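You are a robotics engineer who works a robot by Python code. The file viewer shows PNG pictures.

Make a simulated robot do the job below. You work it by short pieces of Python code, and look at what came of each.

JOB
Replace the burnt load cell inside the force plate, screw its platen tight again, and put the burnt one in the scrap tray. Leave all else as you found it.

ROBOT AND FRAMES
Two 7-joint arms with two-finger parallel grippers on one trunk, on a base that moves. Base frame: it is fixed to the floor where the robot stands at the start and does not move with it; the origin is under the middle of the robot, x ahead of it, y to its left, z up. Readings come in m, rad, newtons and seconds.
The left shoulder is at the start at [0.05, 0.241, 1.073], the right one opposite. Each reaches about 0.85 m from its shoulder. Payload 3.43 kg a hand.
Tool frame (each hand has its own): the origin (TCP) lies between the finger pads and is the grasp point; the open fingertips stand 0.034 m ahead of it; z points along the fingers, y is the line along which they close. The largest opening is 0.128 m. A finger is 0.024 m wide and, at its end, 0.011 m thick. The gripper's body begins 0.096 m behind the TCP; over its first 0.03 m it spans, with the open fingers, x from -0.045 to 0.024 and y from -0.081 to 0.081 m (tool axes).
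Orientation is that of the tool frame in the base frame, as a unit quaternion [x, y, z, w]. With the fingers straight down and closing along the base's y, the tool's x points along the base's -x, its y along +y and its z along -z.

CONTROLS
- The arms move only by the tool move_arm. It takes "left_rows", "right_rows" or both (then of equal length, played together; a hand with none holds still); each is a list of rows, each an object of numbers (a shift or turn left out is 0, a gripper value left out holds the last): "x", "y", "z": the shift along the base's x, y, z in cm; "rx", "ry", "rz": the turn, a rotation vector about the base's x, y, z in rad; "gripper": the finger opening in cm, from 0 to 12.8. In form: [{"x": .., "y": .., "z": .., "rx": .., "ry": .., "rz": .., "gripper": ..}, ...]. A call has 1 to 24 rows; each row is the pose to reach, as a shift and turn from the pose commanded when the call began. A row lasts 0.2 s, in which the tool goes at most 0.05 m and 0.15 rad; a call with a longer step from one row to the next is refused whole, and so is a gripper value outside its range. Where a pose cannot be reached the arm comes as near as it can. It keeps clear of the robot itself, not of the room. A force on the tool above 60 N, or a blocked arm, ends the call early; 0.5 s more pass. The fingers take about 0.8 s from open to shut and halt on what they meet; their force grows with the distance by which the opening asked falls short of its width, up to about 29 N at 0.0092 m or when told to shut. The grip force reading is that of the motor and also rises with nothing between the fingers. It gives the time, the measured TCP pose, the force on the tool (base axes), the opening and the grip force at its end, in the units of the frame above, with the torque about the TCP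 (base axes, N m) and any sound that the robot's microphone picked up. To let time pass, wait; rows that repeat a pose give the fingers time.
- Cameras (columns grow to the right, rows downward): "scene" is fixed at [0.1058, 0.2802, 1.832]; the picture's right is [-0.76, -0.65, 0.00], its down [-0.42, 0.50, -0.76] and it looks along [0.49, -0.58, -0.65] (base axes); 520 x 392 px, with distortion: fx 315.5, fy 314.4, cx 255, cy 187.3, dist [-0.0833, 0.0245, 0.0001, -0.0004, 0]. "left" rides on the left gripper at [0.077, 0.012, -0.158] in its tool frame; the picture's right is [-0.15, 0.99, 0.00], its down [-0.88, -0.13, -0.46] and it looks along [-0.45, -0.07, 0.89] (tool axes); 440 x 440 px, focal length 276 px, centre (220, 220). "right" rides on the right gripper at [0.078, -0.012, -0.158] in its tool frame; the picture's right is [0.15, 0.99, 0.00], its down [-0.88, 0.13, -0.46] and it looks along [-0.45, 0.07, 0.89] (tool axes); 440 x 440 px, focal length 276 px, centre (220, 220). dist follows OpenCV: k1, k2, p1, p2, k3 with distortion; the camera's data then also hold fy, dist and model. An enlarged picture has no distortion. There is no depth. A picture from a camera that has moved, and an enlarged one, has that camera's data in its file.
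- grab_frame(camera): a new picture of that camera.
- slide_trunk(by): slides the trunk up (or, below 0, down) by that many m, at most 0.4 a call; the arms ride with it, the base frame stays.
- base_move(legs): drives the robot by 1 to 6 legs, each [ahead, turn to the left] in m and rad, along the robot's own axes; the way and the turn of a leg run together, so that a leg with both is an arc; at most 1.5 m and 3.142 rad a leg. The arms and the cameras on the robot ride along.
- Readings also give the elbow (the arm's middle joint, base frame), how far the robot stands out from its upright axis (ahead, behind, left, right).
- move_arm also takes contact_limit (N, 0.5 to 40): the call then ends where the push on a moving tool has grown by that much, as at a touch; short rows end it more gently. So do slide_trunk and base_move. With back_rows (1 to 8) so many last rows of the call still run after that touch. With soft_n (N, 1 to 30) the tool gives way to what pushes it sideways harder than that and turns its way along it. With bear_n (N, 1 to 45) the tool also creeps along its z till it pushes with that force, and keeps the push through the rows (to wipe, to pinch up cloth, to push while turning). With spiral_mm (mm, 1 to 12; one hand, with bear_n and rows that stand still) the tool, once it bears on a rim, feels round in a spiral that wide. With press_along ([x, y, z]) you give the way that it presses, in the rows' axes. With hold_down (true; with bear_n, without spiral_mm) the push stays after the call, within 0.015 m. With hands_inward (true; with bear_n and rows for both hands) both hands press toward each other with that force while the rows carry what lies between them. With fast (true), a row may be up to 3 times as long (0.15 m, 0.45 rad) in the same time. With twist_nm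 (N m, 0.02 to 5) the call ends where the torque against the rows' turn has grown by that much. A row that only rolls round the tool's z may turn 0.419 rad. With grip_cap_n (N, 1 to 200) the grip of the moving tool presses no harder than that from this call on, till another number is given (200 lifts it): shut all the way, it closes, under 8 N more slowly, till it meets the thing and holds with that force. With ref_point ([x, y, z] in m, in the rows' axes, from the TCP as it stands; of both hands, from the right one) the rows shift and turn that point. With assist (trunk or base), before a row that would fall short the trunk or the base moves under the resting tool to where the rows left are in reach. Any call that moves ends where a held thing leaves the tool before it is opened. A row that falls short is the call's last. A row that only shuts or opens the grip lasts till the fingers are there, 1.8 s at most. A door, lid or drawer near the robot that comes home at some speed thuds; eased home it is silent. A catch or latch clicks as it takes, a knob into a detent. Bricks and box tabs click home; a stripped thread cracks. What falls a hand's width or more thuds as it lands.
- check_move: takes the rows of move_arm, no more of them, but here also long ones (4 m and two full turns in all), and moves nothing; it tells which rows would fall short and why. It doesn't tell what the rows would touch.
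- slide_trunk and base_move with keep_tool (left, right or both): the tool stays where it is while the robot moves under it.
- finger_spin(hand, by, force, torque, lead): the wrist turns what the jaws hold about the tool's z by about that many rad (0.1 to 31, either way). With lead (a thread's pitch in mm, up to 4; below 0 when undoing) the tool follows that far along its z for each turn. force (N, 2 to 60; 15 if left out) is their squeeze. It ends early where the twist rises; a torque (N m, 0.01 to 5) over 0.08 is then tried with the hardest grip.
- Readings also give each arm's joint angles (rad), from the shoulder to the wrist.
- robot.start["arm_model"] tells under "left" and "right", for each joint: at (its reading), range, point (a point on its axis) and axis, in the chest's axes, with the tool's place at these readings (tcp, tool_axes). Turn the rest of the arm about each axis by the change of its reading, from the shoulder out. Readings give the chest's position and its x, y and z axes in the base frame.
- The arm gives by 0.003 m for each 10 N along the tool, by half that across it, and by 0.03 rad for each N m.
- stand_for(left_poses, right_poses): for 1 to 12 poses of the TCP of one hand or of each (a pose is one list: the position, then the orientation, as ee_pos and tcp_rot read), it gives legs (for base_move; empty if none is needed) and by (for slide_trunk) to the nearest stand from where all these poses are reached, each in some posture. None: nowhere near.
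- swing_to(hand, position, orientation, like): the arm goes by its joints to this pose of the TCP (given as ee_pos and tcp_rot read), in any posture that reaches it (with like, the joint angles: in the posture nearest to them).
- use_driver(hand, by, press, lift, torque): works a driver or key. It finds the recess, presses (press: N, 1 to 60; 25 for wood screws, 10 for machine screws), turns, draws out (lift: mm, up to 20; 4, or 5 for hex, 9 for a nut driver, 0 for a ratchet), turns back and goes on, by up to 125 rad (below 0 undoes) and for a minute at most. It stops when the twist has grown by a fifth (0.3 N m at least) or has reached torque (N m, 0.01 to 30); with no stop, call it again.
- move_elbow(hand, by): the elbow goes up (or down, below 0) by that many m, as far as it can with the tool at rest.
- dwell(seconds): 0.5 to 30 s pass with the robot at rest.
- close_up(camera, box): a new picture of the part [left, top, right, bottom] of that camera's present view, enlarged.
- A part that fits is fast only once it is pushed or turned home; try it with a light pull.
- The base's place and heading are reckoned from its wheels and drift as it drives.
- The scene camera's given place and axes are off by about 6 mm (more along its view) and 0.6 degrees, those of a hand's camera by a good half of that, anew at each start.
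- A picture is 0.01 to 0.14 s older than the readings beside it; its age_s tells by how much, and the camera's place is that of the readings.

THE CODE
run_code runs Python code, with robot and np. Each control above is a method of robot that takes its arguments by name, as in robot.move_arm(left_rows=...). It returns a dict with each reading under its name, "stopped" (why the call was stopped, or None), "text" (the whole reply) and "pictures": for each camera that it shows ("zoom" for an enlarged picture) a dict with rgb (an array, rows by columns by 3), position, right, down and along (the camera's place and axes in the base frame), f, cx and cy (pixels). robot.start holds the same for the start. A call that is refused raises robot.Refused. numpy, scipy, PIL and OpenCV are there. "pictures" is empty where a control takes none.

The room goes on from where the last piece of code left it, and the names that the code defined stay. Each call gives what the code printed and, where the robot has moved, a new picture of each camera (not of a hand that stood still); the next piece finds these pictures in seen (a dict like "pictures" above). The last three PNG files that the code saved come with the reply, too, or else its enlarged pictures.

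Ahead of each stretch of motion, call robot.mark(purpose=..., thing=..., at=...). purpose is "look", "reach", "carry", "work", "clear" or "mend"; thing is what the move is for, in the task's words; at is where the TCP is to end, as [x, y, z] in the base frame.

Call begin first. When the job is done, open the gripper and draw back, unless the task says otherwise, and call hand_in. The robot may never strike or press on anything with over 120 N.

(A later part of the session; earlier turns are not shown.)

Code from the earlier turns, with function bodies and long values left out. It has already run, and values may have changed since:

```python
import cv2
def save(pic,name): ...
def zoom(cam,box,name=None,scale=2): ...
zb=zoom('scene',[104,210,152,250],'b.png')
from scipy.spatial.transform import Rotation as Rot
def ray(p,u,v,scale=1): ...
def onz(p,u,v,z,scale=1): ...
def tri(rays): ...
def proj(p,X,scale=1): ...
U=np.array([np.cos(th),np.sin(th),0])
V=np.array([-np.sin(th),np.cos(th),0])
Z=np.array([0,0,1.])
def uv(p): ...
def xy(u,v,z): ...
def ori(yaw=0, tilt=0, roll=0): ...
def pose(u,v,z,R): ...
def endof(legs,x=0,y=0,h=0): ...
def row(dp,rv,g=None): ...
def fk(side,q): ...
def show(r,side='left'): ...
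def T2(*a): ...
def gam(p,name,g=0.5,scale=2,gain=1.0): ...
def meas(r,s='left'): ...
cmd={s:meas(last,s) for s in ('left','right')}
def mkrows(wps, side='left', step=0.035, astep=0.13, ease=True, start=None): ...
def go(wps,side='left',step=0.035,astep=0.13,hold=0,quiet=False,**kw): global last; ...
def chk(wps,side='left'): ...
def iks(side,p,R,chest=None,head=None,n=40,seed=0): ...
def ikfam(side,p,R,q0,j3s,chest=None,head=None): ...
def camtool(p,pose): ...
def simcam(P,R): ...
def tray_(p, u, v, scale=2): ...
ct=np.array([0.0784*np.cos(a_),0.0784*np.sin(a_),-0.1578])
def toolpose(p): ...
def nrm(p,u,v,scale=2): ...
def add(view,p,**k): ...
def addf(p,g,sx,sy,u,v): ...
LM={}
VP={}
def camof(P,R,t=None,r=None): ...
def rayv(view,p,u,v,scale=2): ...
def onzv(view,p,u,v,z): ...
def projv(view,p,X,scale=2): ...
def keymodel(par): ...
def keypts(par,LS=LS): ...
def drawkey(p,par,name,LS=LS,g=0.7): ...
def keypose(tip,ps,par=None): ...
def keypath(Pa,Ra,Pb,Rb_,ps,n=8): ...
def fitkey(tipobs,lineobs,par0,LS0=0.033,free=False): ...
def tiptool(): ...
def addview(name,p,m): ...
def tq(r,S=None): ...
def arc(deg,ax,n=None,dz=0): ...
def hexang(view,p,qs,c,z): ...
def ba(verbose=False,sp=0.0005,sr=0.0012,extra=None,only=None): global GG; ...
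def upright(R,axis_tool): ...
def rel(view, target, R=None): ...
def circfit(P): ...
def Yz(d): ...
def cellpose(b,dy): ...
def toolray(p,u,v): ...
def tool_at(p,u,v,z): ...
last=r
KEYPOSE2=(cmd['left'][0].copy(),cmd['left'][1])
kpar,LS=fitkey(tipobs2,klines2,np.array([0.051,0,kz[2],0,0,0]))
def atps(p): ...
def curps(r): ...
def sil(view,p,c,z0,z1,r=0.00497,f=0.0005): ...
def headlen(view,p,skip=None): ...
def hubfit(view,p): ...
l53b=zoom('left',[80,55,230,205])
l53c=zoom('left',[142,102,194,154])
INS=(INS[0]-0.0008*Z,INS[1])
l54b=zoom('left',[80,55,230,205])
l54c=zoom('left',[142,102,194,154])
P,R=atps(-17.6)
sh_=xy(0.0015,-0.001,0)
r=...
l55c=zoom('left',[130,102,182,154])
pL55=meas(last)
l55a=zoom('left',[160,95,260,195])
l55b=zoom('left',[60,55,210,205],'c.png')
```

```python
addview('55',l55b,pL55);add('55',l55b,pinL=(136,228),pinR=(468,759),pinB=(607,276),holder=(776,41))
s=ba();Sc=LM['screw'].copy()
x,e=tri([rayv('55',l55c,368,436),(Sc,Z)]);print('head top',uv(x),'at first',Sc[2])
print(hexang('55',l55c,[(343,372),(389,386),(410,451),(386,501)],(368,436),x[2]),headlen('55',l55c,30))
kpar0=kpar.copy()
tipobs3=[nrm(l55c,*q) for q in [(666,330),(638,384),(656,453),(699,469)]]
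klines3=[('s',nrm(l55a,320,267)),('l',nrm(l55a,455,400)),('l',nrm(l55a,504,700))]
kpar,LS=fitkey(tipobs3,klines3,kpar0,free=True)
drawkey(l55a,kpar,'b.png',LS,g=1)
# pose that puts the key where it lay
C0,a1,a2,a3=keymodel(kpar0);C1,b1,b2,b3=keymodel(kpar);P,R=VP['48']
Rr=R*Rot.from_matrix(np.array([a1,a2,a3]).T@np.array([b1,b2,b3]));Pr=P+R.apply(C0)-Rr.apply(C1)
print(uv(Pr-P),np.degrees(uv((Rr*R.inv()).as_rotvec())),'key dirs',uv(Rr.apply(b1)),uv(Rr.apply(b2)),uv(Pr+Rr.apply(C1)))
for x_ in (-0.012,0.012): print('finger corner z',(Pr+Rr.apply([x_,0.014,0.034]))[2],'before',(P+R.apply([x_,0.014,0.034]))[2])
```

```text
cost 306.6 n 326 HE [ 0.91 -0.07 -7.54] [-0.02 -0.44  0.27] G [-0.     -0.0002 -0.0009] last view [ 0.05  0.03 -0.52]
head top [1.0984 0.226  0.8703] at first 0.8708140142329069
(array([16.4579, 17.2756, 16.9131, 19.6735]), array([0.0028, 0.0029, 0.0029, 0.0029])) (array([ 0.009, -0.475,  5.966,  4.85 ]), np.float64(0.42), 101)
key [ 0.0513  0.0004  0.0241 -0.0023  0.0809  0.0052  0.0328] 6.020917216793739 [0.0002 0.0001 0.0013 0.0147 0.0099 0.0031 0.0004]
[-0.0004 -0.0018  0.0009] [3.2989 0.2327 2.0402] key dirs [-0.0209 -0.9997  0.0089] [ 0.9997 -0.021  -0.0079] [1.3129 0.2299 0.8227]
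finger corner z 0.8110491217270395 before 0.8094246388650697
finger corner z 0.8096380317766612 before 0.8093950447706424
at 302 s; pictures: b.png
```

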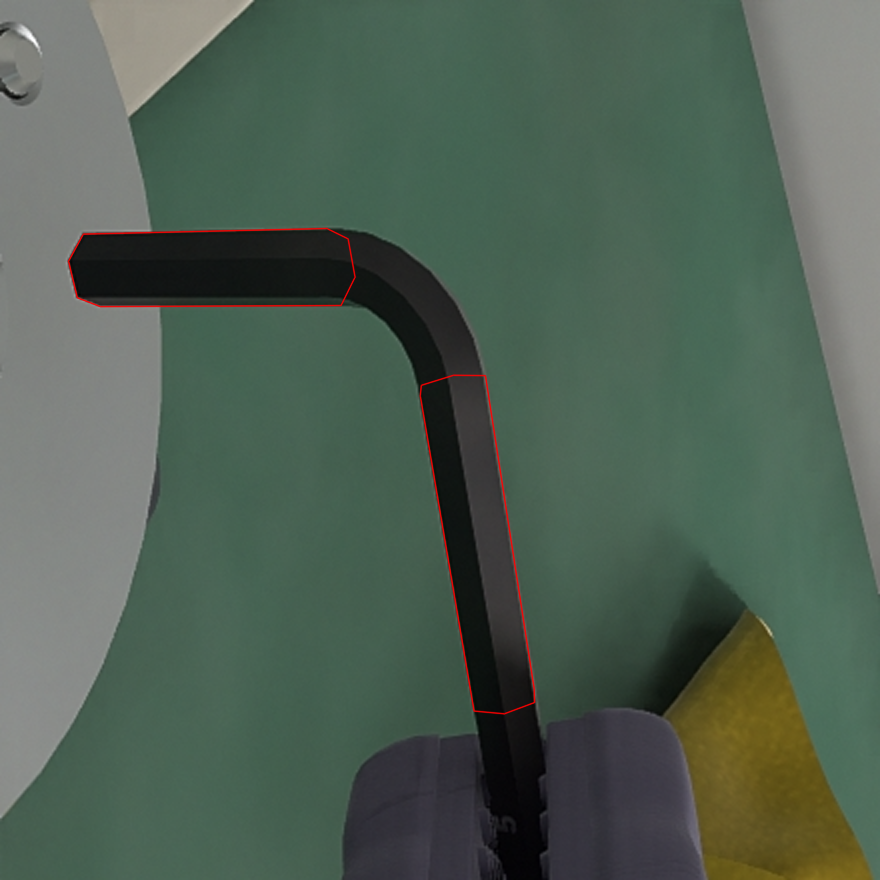

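```python
Pa=Pr+0.04*Z-0.012*U
pth=keypath(Pa,Rr,*cmd['left'],-17.6)
pth=pth[-2::-1]+[(Pa,Rr)]
pth=[(P+Z*0.035*np.sin(np.pi*(i+1)/8),R) for i,(P,R) in enumerate(pth)]
q=np.array(last['left_joint angles']);C,e1,e2,e3=keymodel(kpar)
for P,R in pth:
    q,e,c=ikfam('left',P,R,q,(-1.2,))[0]
    print(uv(P).round(3),q.round(2),e.round(3),'tip',uv(P+R.apply(tiptool())).round(3),'end',uv(P+R.apply(C-0.093*e1)).round(3),'cam',uv(P+R.apply(ct)).round(3))
chk(pth+[(Pr,Rr)])
```

```text
[1.095 0.182 0.947] [ 0.03  2.12 -1.2   2.22 -0.92 -0.71  1.66] [0.83  0.3   1.363] tip [1.113 0.217 0.886] end [1.118 0.136 0.942] cam [0.98  0.294 1.02 ]
[1.126 0.183 0.957] [ 0.3   2.08 -1.2   2.17 -0.52 -0.44  1.66] [0.802 0.322 1.348] tip [1.127 0.201 0.887] end [1.161 0.144 0.96 ] cam [0.992 0.279 1.018]
[1.156 0.187 0.962] [ 0.52  2.   -1.2   2.08  0.23 -0.36  1.31] [0.792 0.339 1.317] tip [1.146 0.184 0.89 ] end [1.201 0.162 0.969] cam [1.004 0.256 1.017]
[1.184 0.197 0.959] [ 0.67  1.9  -1.2   1.96  0.77 -0.44  1.14] [0.8   0.346 1.286] tip [1.171 0.172 0.893] end [1.235 0.189 0.965] cam [1.022 0.231 1.018]
[1.212 0.212 0.949] [ 0.76  1.8  -1.2   1.81  1.02 -0.55  1.26] [0.817 0.344 1.259] tip [1.205 0.168 0.892] end [1.263 0.222 0.951] cam [1.05  0.207 1.019]
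[1.238 0.232 0.933] [ 0.81  1.69 -1.2   1.63  1.18 -0.63  1.46] [0.838 0.337 1.234] tip [1.245 0.176 0.887] end [1.282 0.258 0.926] cam [1.09  0.19  1.019]
[1.264 0.255 0.911] [ 0.85  1.57 -1.2   1.41  1.29 -0.7   1.69] [0.861 0.324 1.21 ] tip [1.289 0.197 0.877] end [1.295 0.293 0.895] cam [1.142 0.185 1.017]
[1.288 0.28  0.887] [ 0.89  1.43 -1.2   1.15  1.38 -0.77  1.91] [0.888 0.302 1.183] tip [1.334 0.229 0.862] end [1.303 0.323 0.862] cam [1.202 0.192 1.013]
left hand would fall short: row 9 (row 9: joint 1, 5 at its end (1 is at the shoulder); short by 0.017 m and 0.0 rad; another posture of the arm reaches the last pose; with assist the robot looks for a place from which the rows are in reach)
at 302 s; pictures: scene
```

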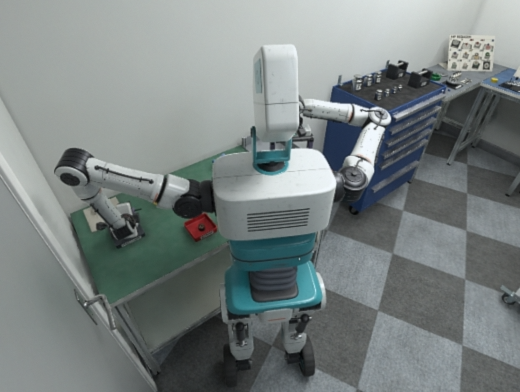

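```python
P0_,R0c=cmd['left']
def retpath(A=38,n=12):
    f=lambda s:Yz(-17.6*(1-s)+A*np.sin(np.pi*s**0.8))*ori(90-180*(1-s**1.3),30+30*(1-s**1.3))
    da=(R0c*f(0).inv()).as_rotvec();db=(Rr*f(1).inv()).as_rotvec();out=[]
    for s in np.arange(1,n+1)/n:
        R=Rot.from_rotvec(da*(1-s)+db*s)*f(s);P=P0_+(Pa-P0_)*s+np.sin(np.pi*s)*(0.045*Z-0.04*V+0.025*U);out.append((P,R))
    return out
pth=retpath()
q=np.array(last['left_joint angles'])
for P,R in pth:
    q,e,c=ikfam('left',P,R,q,(-1.1,))[0]
    print(uv(P).round(3),q.round(2),e.round(3),'tip',uv(P+R.apply(tiptool())).round(3),'end',uv(P+R.apply(C-0.093*e1)).round(3),'cam',uv(P+R.apply(ct)).round(3))
chk(pth+[(Pr,Rr)])
```

```text
[1.088 0.181 0.943] [-0.02  2.03 -1.1   2.35 -0.49 -0.98  1.13] [0.843 0.306 1.338] tip [1.105 0.23  0.892] end [1.117 0.14  0.93 ] cam [0.956 0.262 1.027]
[1.113 0.18  0.949] [ 0.28  1.88 -1.1   2.34 -0.03 -1.07  0.93] [0.828 0.331 1.294] tip [1.115 0.223 0.892] end [1.153 0.147 0.942] cam [0.962 0.229 1.026]
[1.137 0.179 0.955] [ 0.49  1.75 -1.1   2.27  0.23 -1.21  0.94] [0.835 0.336 1.254] tip [1.13  0.212 0.891] end [1.184 0.158 0.953] cam [0.976 0.199 1.023]
[1.16  0.181 0.958] [ 0.63  1.65 -1.1   2.17  0.38 -1.3   1.06] [0.848 0.332 1.228] tip [1.149 0.199 0.889] end [1.211 0.171 0.961] cam [0.994 0.174 1.019]
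[1.181 0.185 0.958] [ 0.71  1.59 -1.1   2.07  0.47 -1.32  1.22] [0.858 0.326 1.214] tip [1.172 0.187 0.887] end [1.232 0.187 0.965] cam [1.016 0.154 1.014]
[1.2   0.192 0.956] [ 0.76  1.56 -1.1   1.97  0.55 -1.29  1.4 ] [0.863 0.322 1.207] tip [1.197 0.179 0.885] end [1.25  0.205 0.964] cam [1.04  0.141 1.009]
[1.218 0.201 0.95 ] [ 0.78  1.55 -1.1   1.87  0.62 -1.21  1.58] [0.866 0.32  1.205] tip [1.223 0.175 0.883] end [1.265 0.224 0.958] cam [1.065 0.135 1.006]
[1.235 0.213 0.942] [ 0.79  1.55 -1.1   1.77  0.7  -1.1   1.74] [0.866 0.32  1.205] tip [1.247 0.175 0.881] end [1.276 0.244 0.946] cam [1.09  0.135 1.004]
[1.249 0.227 0.931] [ 0.78  1.54 -1.1   1.66  0.81 -0.98  1.86] [0.866 0.32  1.205] tip [1.27  0.181 0.879] end [1.286 0.265 0.929] cam [1.115 0.141 1.005]
[1.263 0.244 0.917] [ 0.78  1.53 -1.1   1.52  0.96 -0.87  1.93] [0.868 0.318 1.201] tip [1.292 0.192 0.876] end [1.293 0.285 0.909] cam [1.141 0.154 1.007]
[1.276 0.261 0.902] [ 0.78  1.49 -1.1   1.36  1.15 -0.79  1.94] [0.875 0.313 1.194] tip [1.313 0.208 0.87 ] end [1.299 0.305 0.886] cam [1.17  0.171 1.01 ]
[1.288 0.28  0.887] [ 0.81  1.43 -1.1   1.15  1.37 -0.78  1.9 ] [0.887 0.303 1.18 ] tip [1.334 0.229 0.862] end [1.303 0.323 0.862] cam [1.202 0.192 1.013]
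every row is in reach
at 302 s; pictures: scene
```

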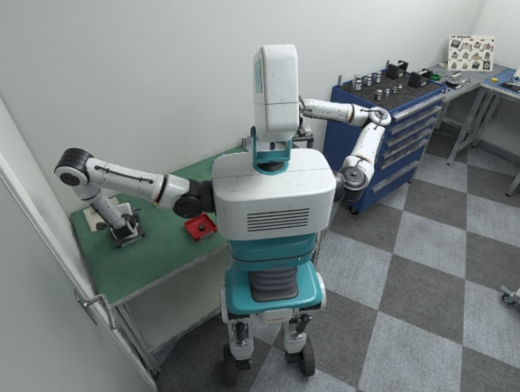

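```python
robot.mark(purpose='carry',thing='hex key',at=list(map(float,Pr)))
r=go(pth+[(Pr+0.008*Z-0.001*U,Rr)],astep=0.13,step=0.022)
l56a=zoom('left',[160,95,260,195]);drawkey(l56a,kpar,'a.png',LS,g=1);pL56=meas(last)
l56c=zoom('left',[200,80,380,260],'c.png')
```

```text
stopped: None | t 308.4
left uv [1.298  0.2808 0.8565] F [-0.1053 -0.4346  0.3   ] T [ 0.009 -0.039  0.03 ] open 0.0043 grip 29.1
  q [0.386, 1.253, -0.471, 1.045, 1.169, -0.864, 1.803] elbow [0.8902 0.287  1.125 ]
  chest [ 0.5332 -0.1253  1.2156] base [0.4917, -0.239, -0.735] | stops so far: 1
  err mm [-1.1284  1.1836  1.7529] deg [-0.0456 -0.4254 -0.0676]
at 308 s; pictures: scene, left, a.png, c.png
```

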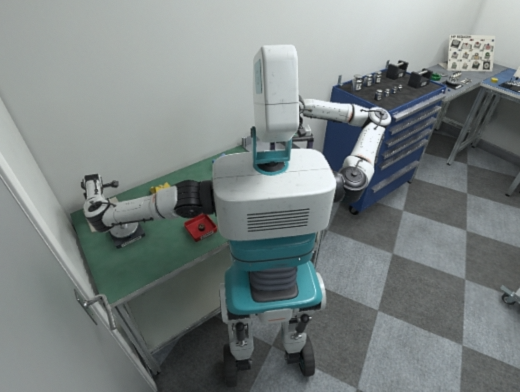

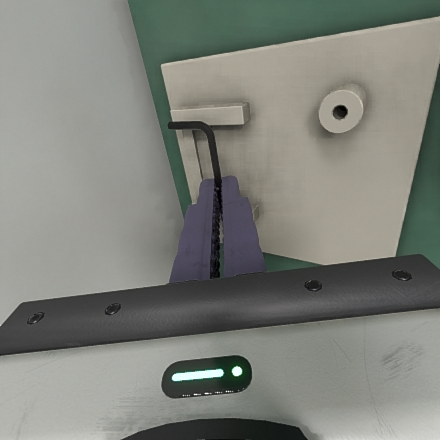

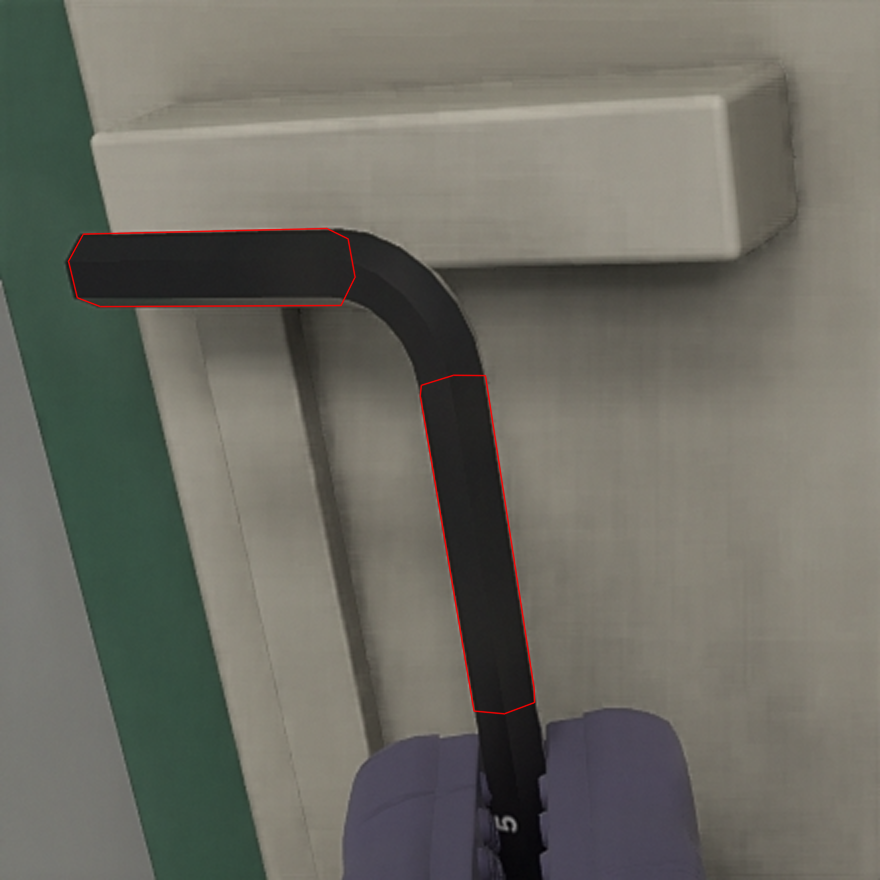

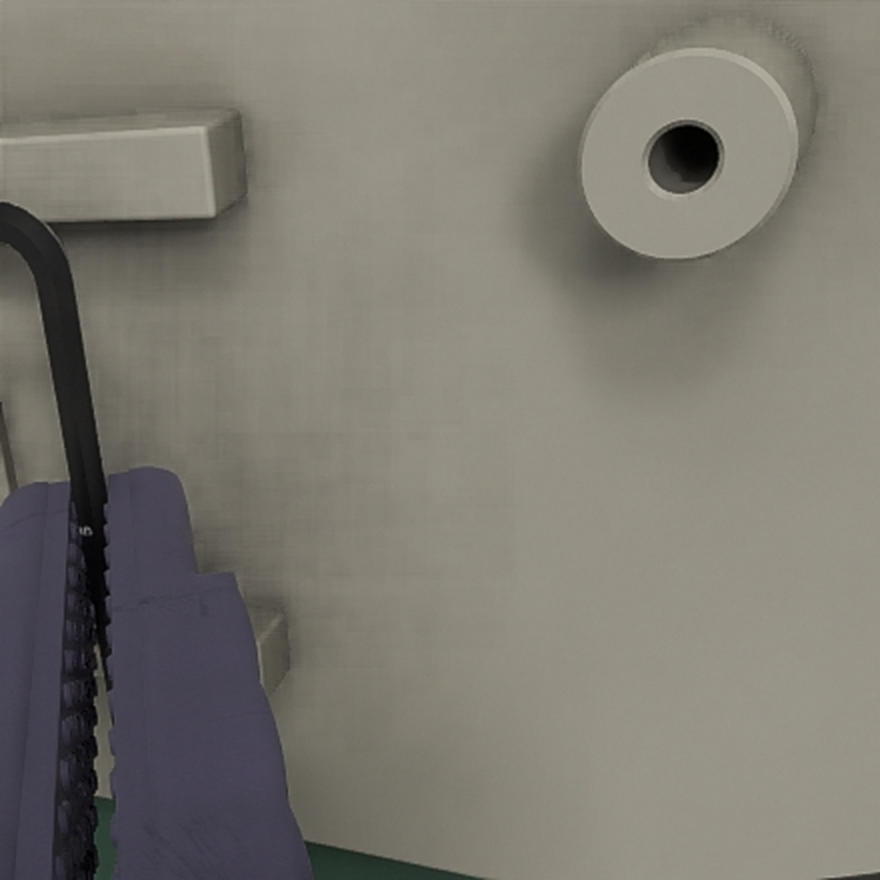

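```python
addview('56',l56a,pL56);add('56',l56a,bRt=(721,97),bRb=(783,61),bRt2=(736,258));add('56',l56c,holder=(683,158))
s=ba();d=Pr-VP['56'][0];print(uv(d))
P,R=cmd['left']
r=go([(P+d-0.0005*V,R)],step=0.003,contact_limit=3)
zr=Rr.apply([0,0,1])
robot.mark(purpose='clear',thing='hex key',at=list(map(float,xy(1.10,0.06,1.0))))
r=go([(cmd['left'][0],cmd['left'][1],1.2)],hold=1)
l57a=zoom('left',[160,95,260,195],'a.png')
```

```text
cost 311.3 n 334 HE [ 0.9  -0.08 -7.53] [-0.02 -0.44  0.27] G [-0.     -0.0002 -0.0009] last view [ 0.09 -0.06  0.25]
[ 0.0021 -0.0002 -0.01  ]
stopped: None | t 309.6
left uv [1.3006 0.2787 0.8473] F [0.69   0.5691 0.9   ] T [ 0.0599 -0.0375 -0.03  ] open 0.0043 grip 29.3
  q [0.405, 1.22, -0.478, 1.009, 1.15, -0.853, 1.784] elbow [0.8895 0.282  1.1166]
  chest [ 0.5332 -0.1254  1.2156] base [0.4917, -0.239, -0.735] | stops so far: 1
  err mm [-0.5985 -0.2242  2.5761] deg [ 0.1533 -0.5782 -0.1125]
stopped: None | t 310.6
left uv [1.3007 0.2784 0.8476] F [0.1949 0.0448 2.2   ] T [-0.0412  0.0008  0.    ] open 0.012 grip 0.1
  q [0.421, 1.213, -0.48, 0.995, 1.152, -0.871, 1.768] elbow [0.8948 0.2824 1.1145]
  chest [ 0.5331 -0.1254  1.2156] base [0.4917, -0.239, -0.735] | stops so far: 1
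  err mm [-0.5313 -0.5166  2.8761] deg [ 0.027   0.2555 -0.0073]
at 311 s; pictures: scene, left, a.png
```

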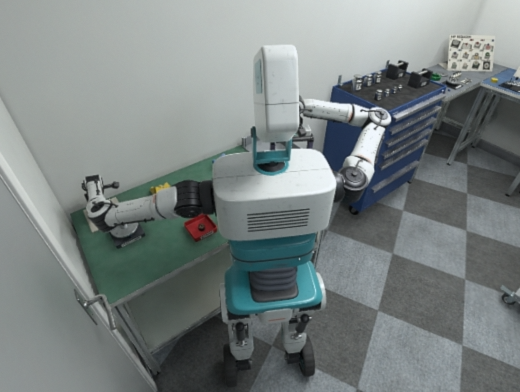

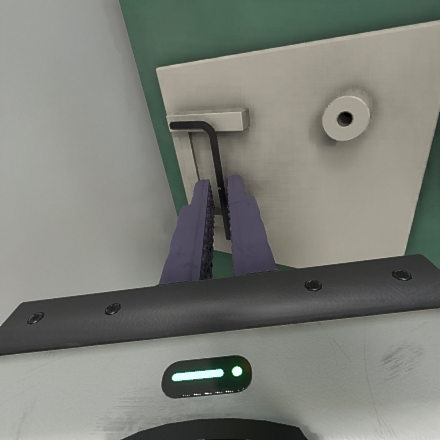

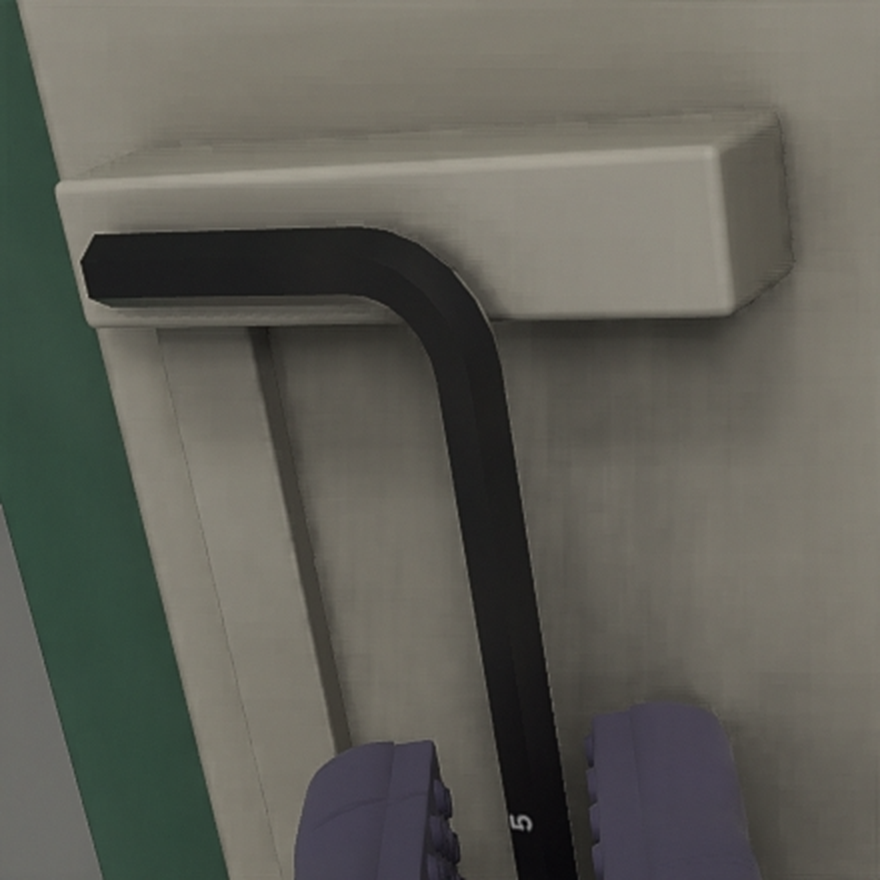

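```python
P,R=cmd['left']
Pe=xy(1.14,0.06,1.02)
robot.mark(purpose='clear',thing='hex key',at=list(map(float,Pe)))
wps=[(P-0.018*zr+0.0015*Z,R),(P-0.05*zr+0.008*Z,R),(xy(1.21,0.2,0.97),ori(60,15),12.8),(Pe,ori(20,0),12.8)]
chk(wps)
r=go(wps,step=0.018)
f1=zoom('scene',[70,180,170,260],'a.png')
f2=zoom('scene',[104,210,152,250],'b.png')
f3=zoom('scene',[140,140,270,250],'c.png')
print('plate diff',np.abs(cv2.GaussianBlur(f2['rgb'].astype(float)-zb['rgb'].astype(float),(0,0),1.5)).mean())
```

```text
every row is in reach
stopped: None | t 315.3
left uv [1.1409 0.0599 1.0197] F [-0.0896  0.3898 -0.4   ] T [-0.012   0.0075 -0.02  ] open 0.128 grip 0.0
  q [0.958, 1.189, -0.648, 1.634, 1.36, -1.923, 1.162] elbow [0.9345 0.2538 1.1559]
  chest [ 0.5335 -0.1254  1.2154] base [0.4917, -0.239, -0.735] | stops so far: 1
  err mm [ 0.8954 -0.1244 -0.3   ] deg [ 0.2523 -0.0449 -0.1702]
plate diff 14.88071952511486
at 315 s; pictures: scene, left, a.png, b.png, c.png
```

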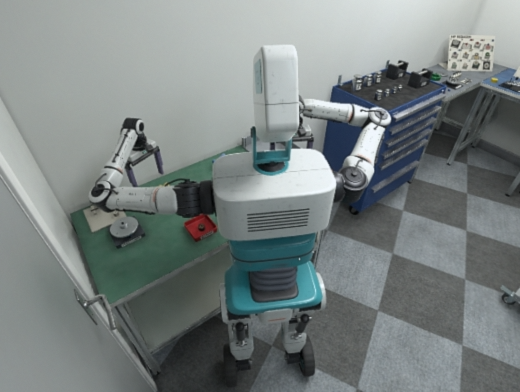

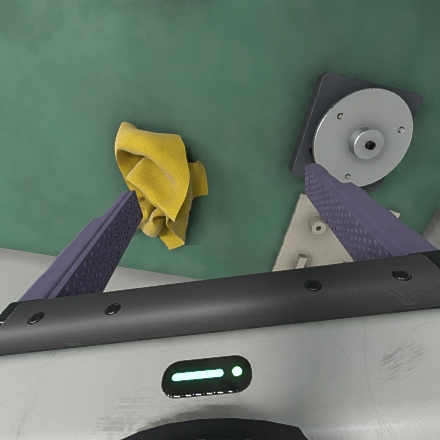

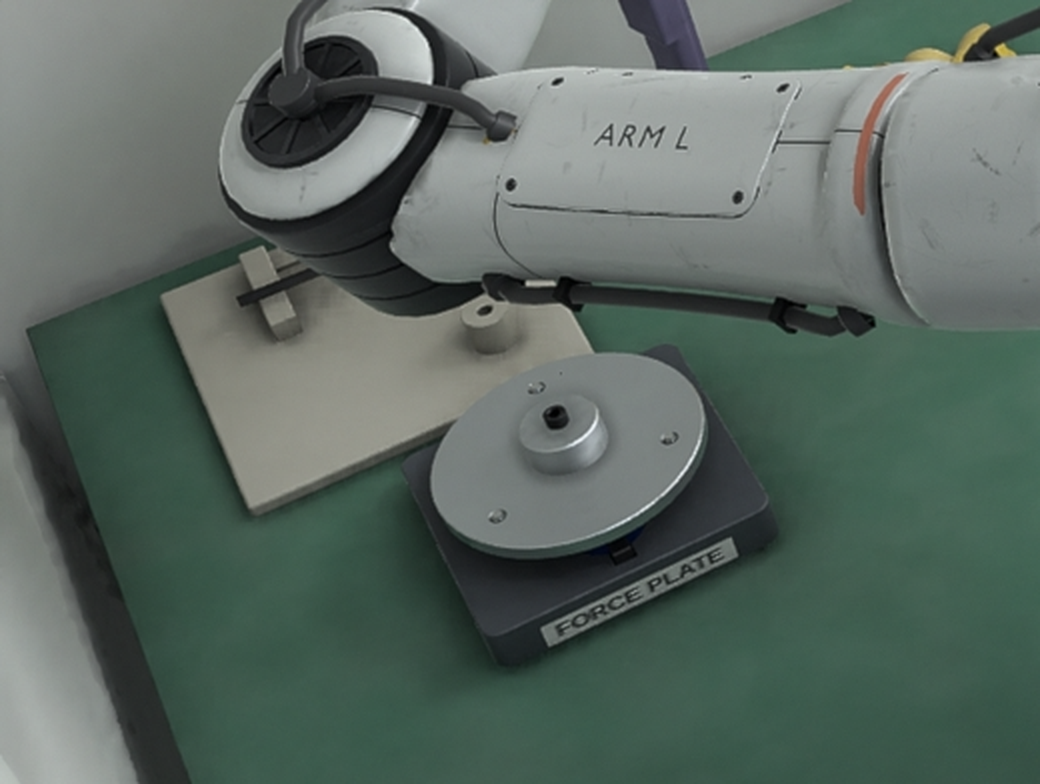

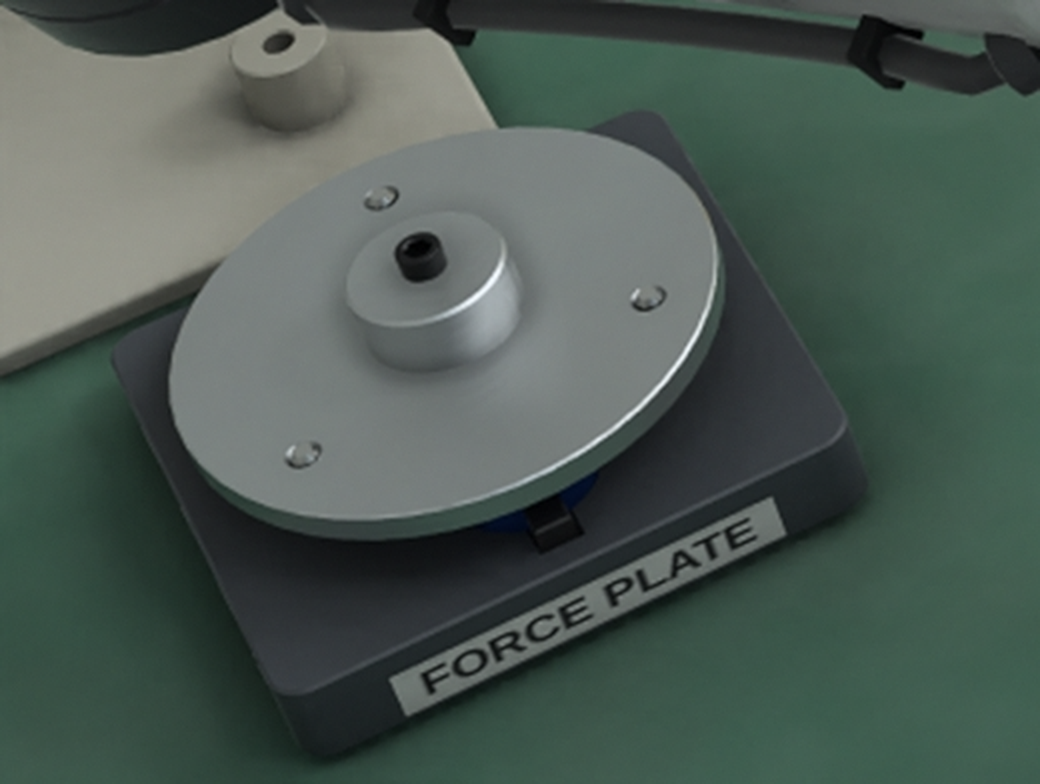

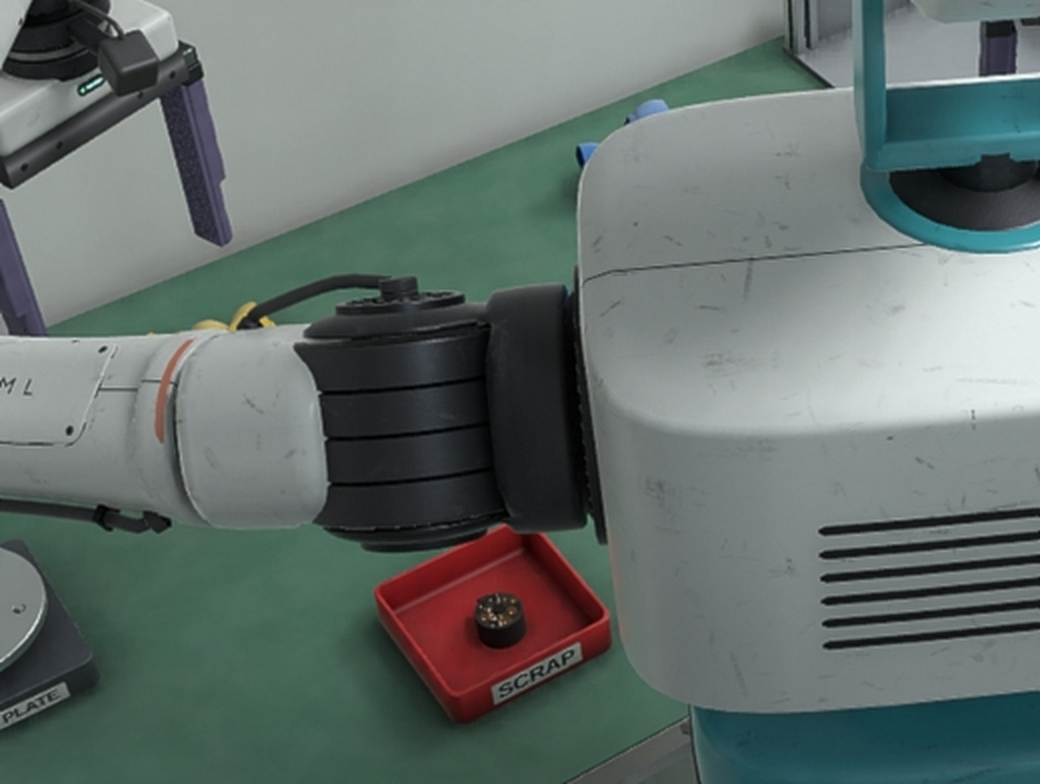

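Request:
hand_in()

```text
Handed in.
```

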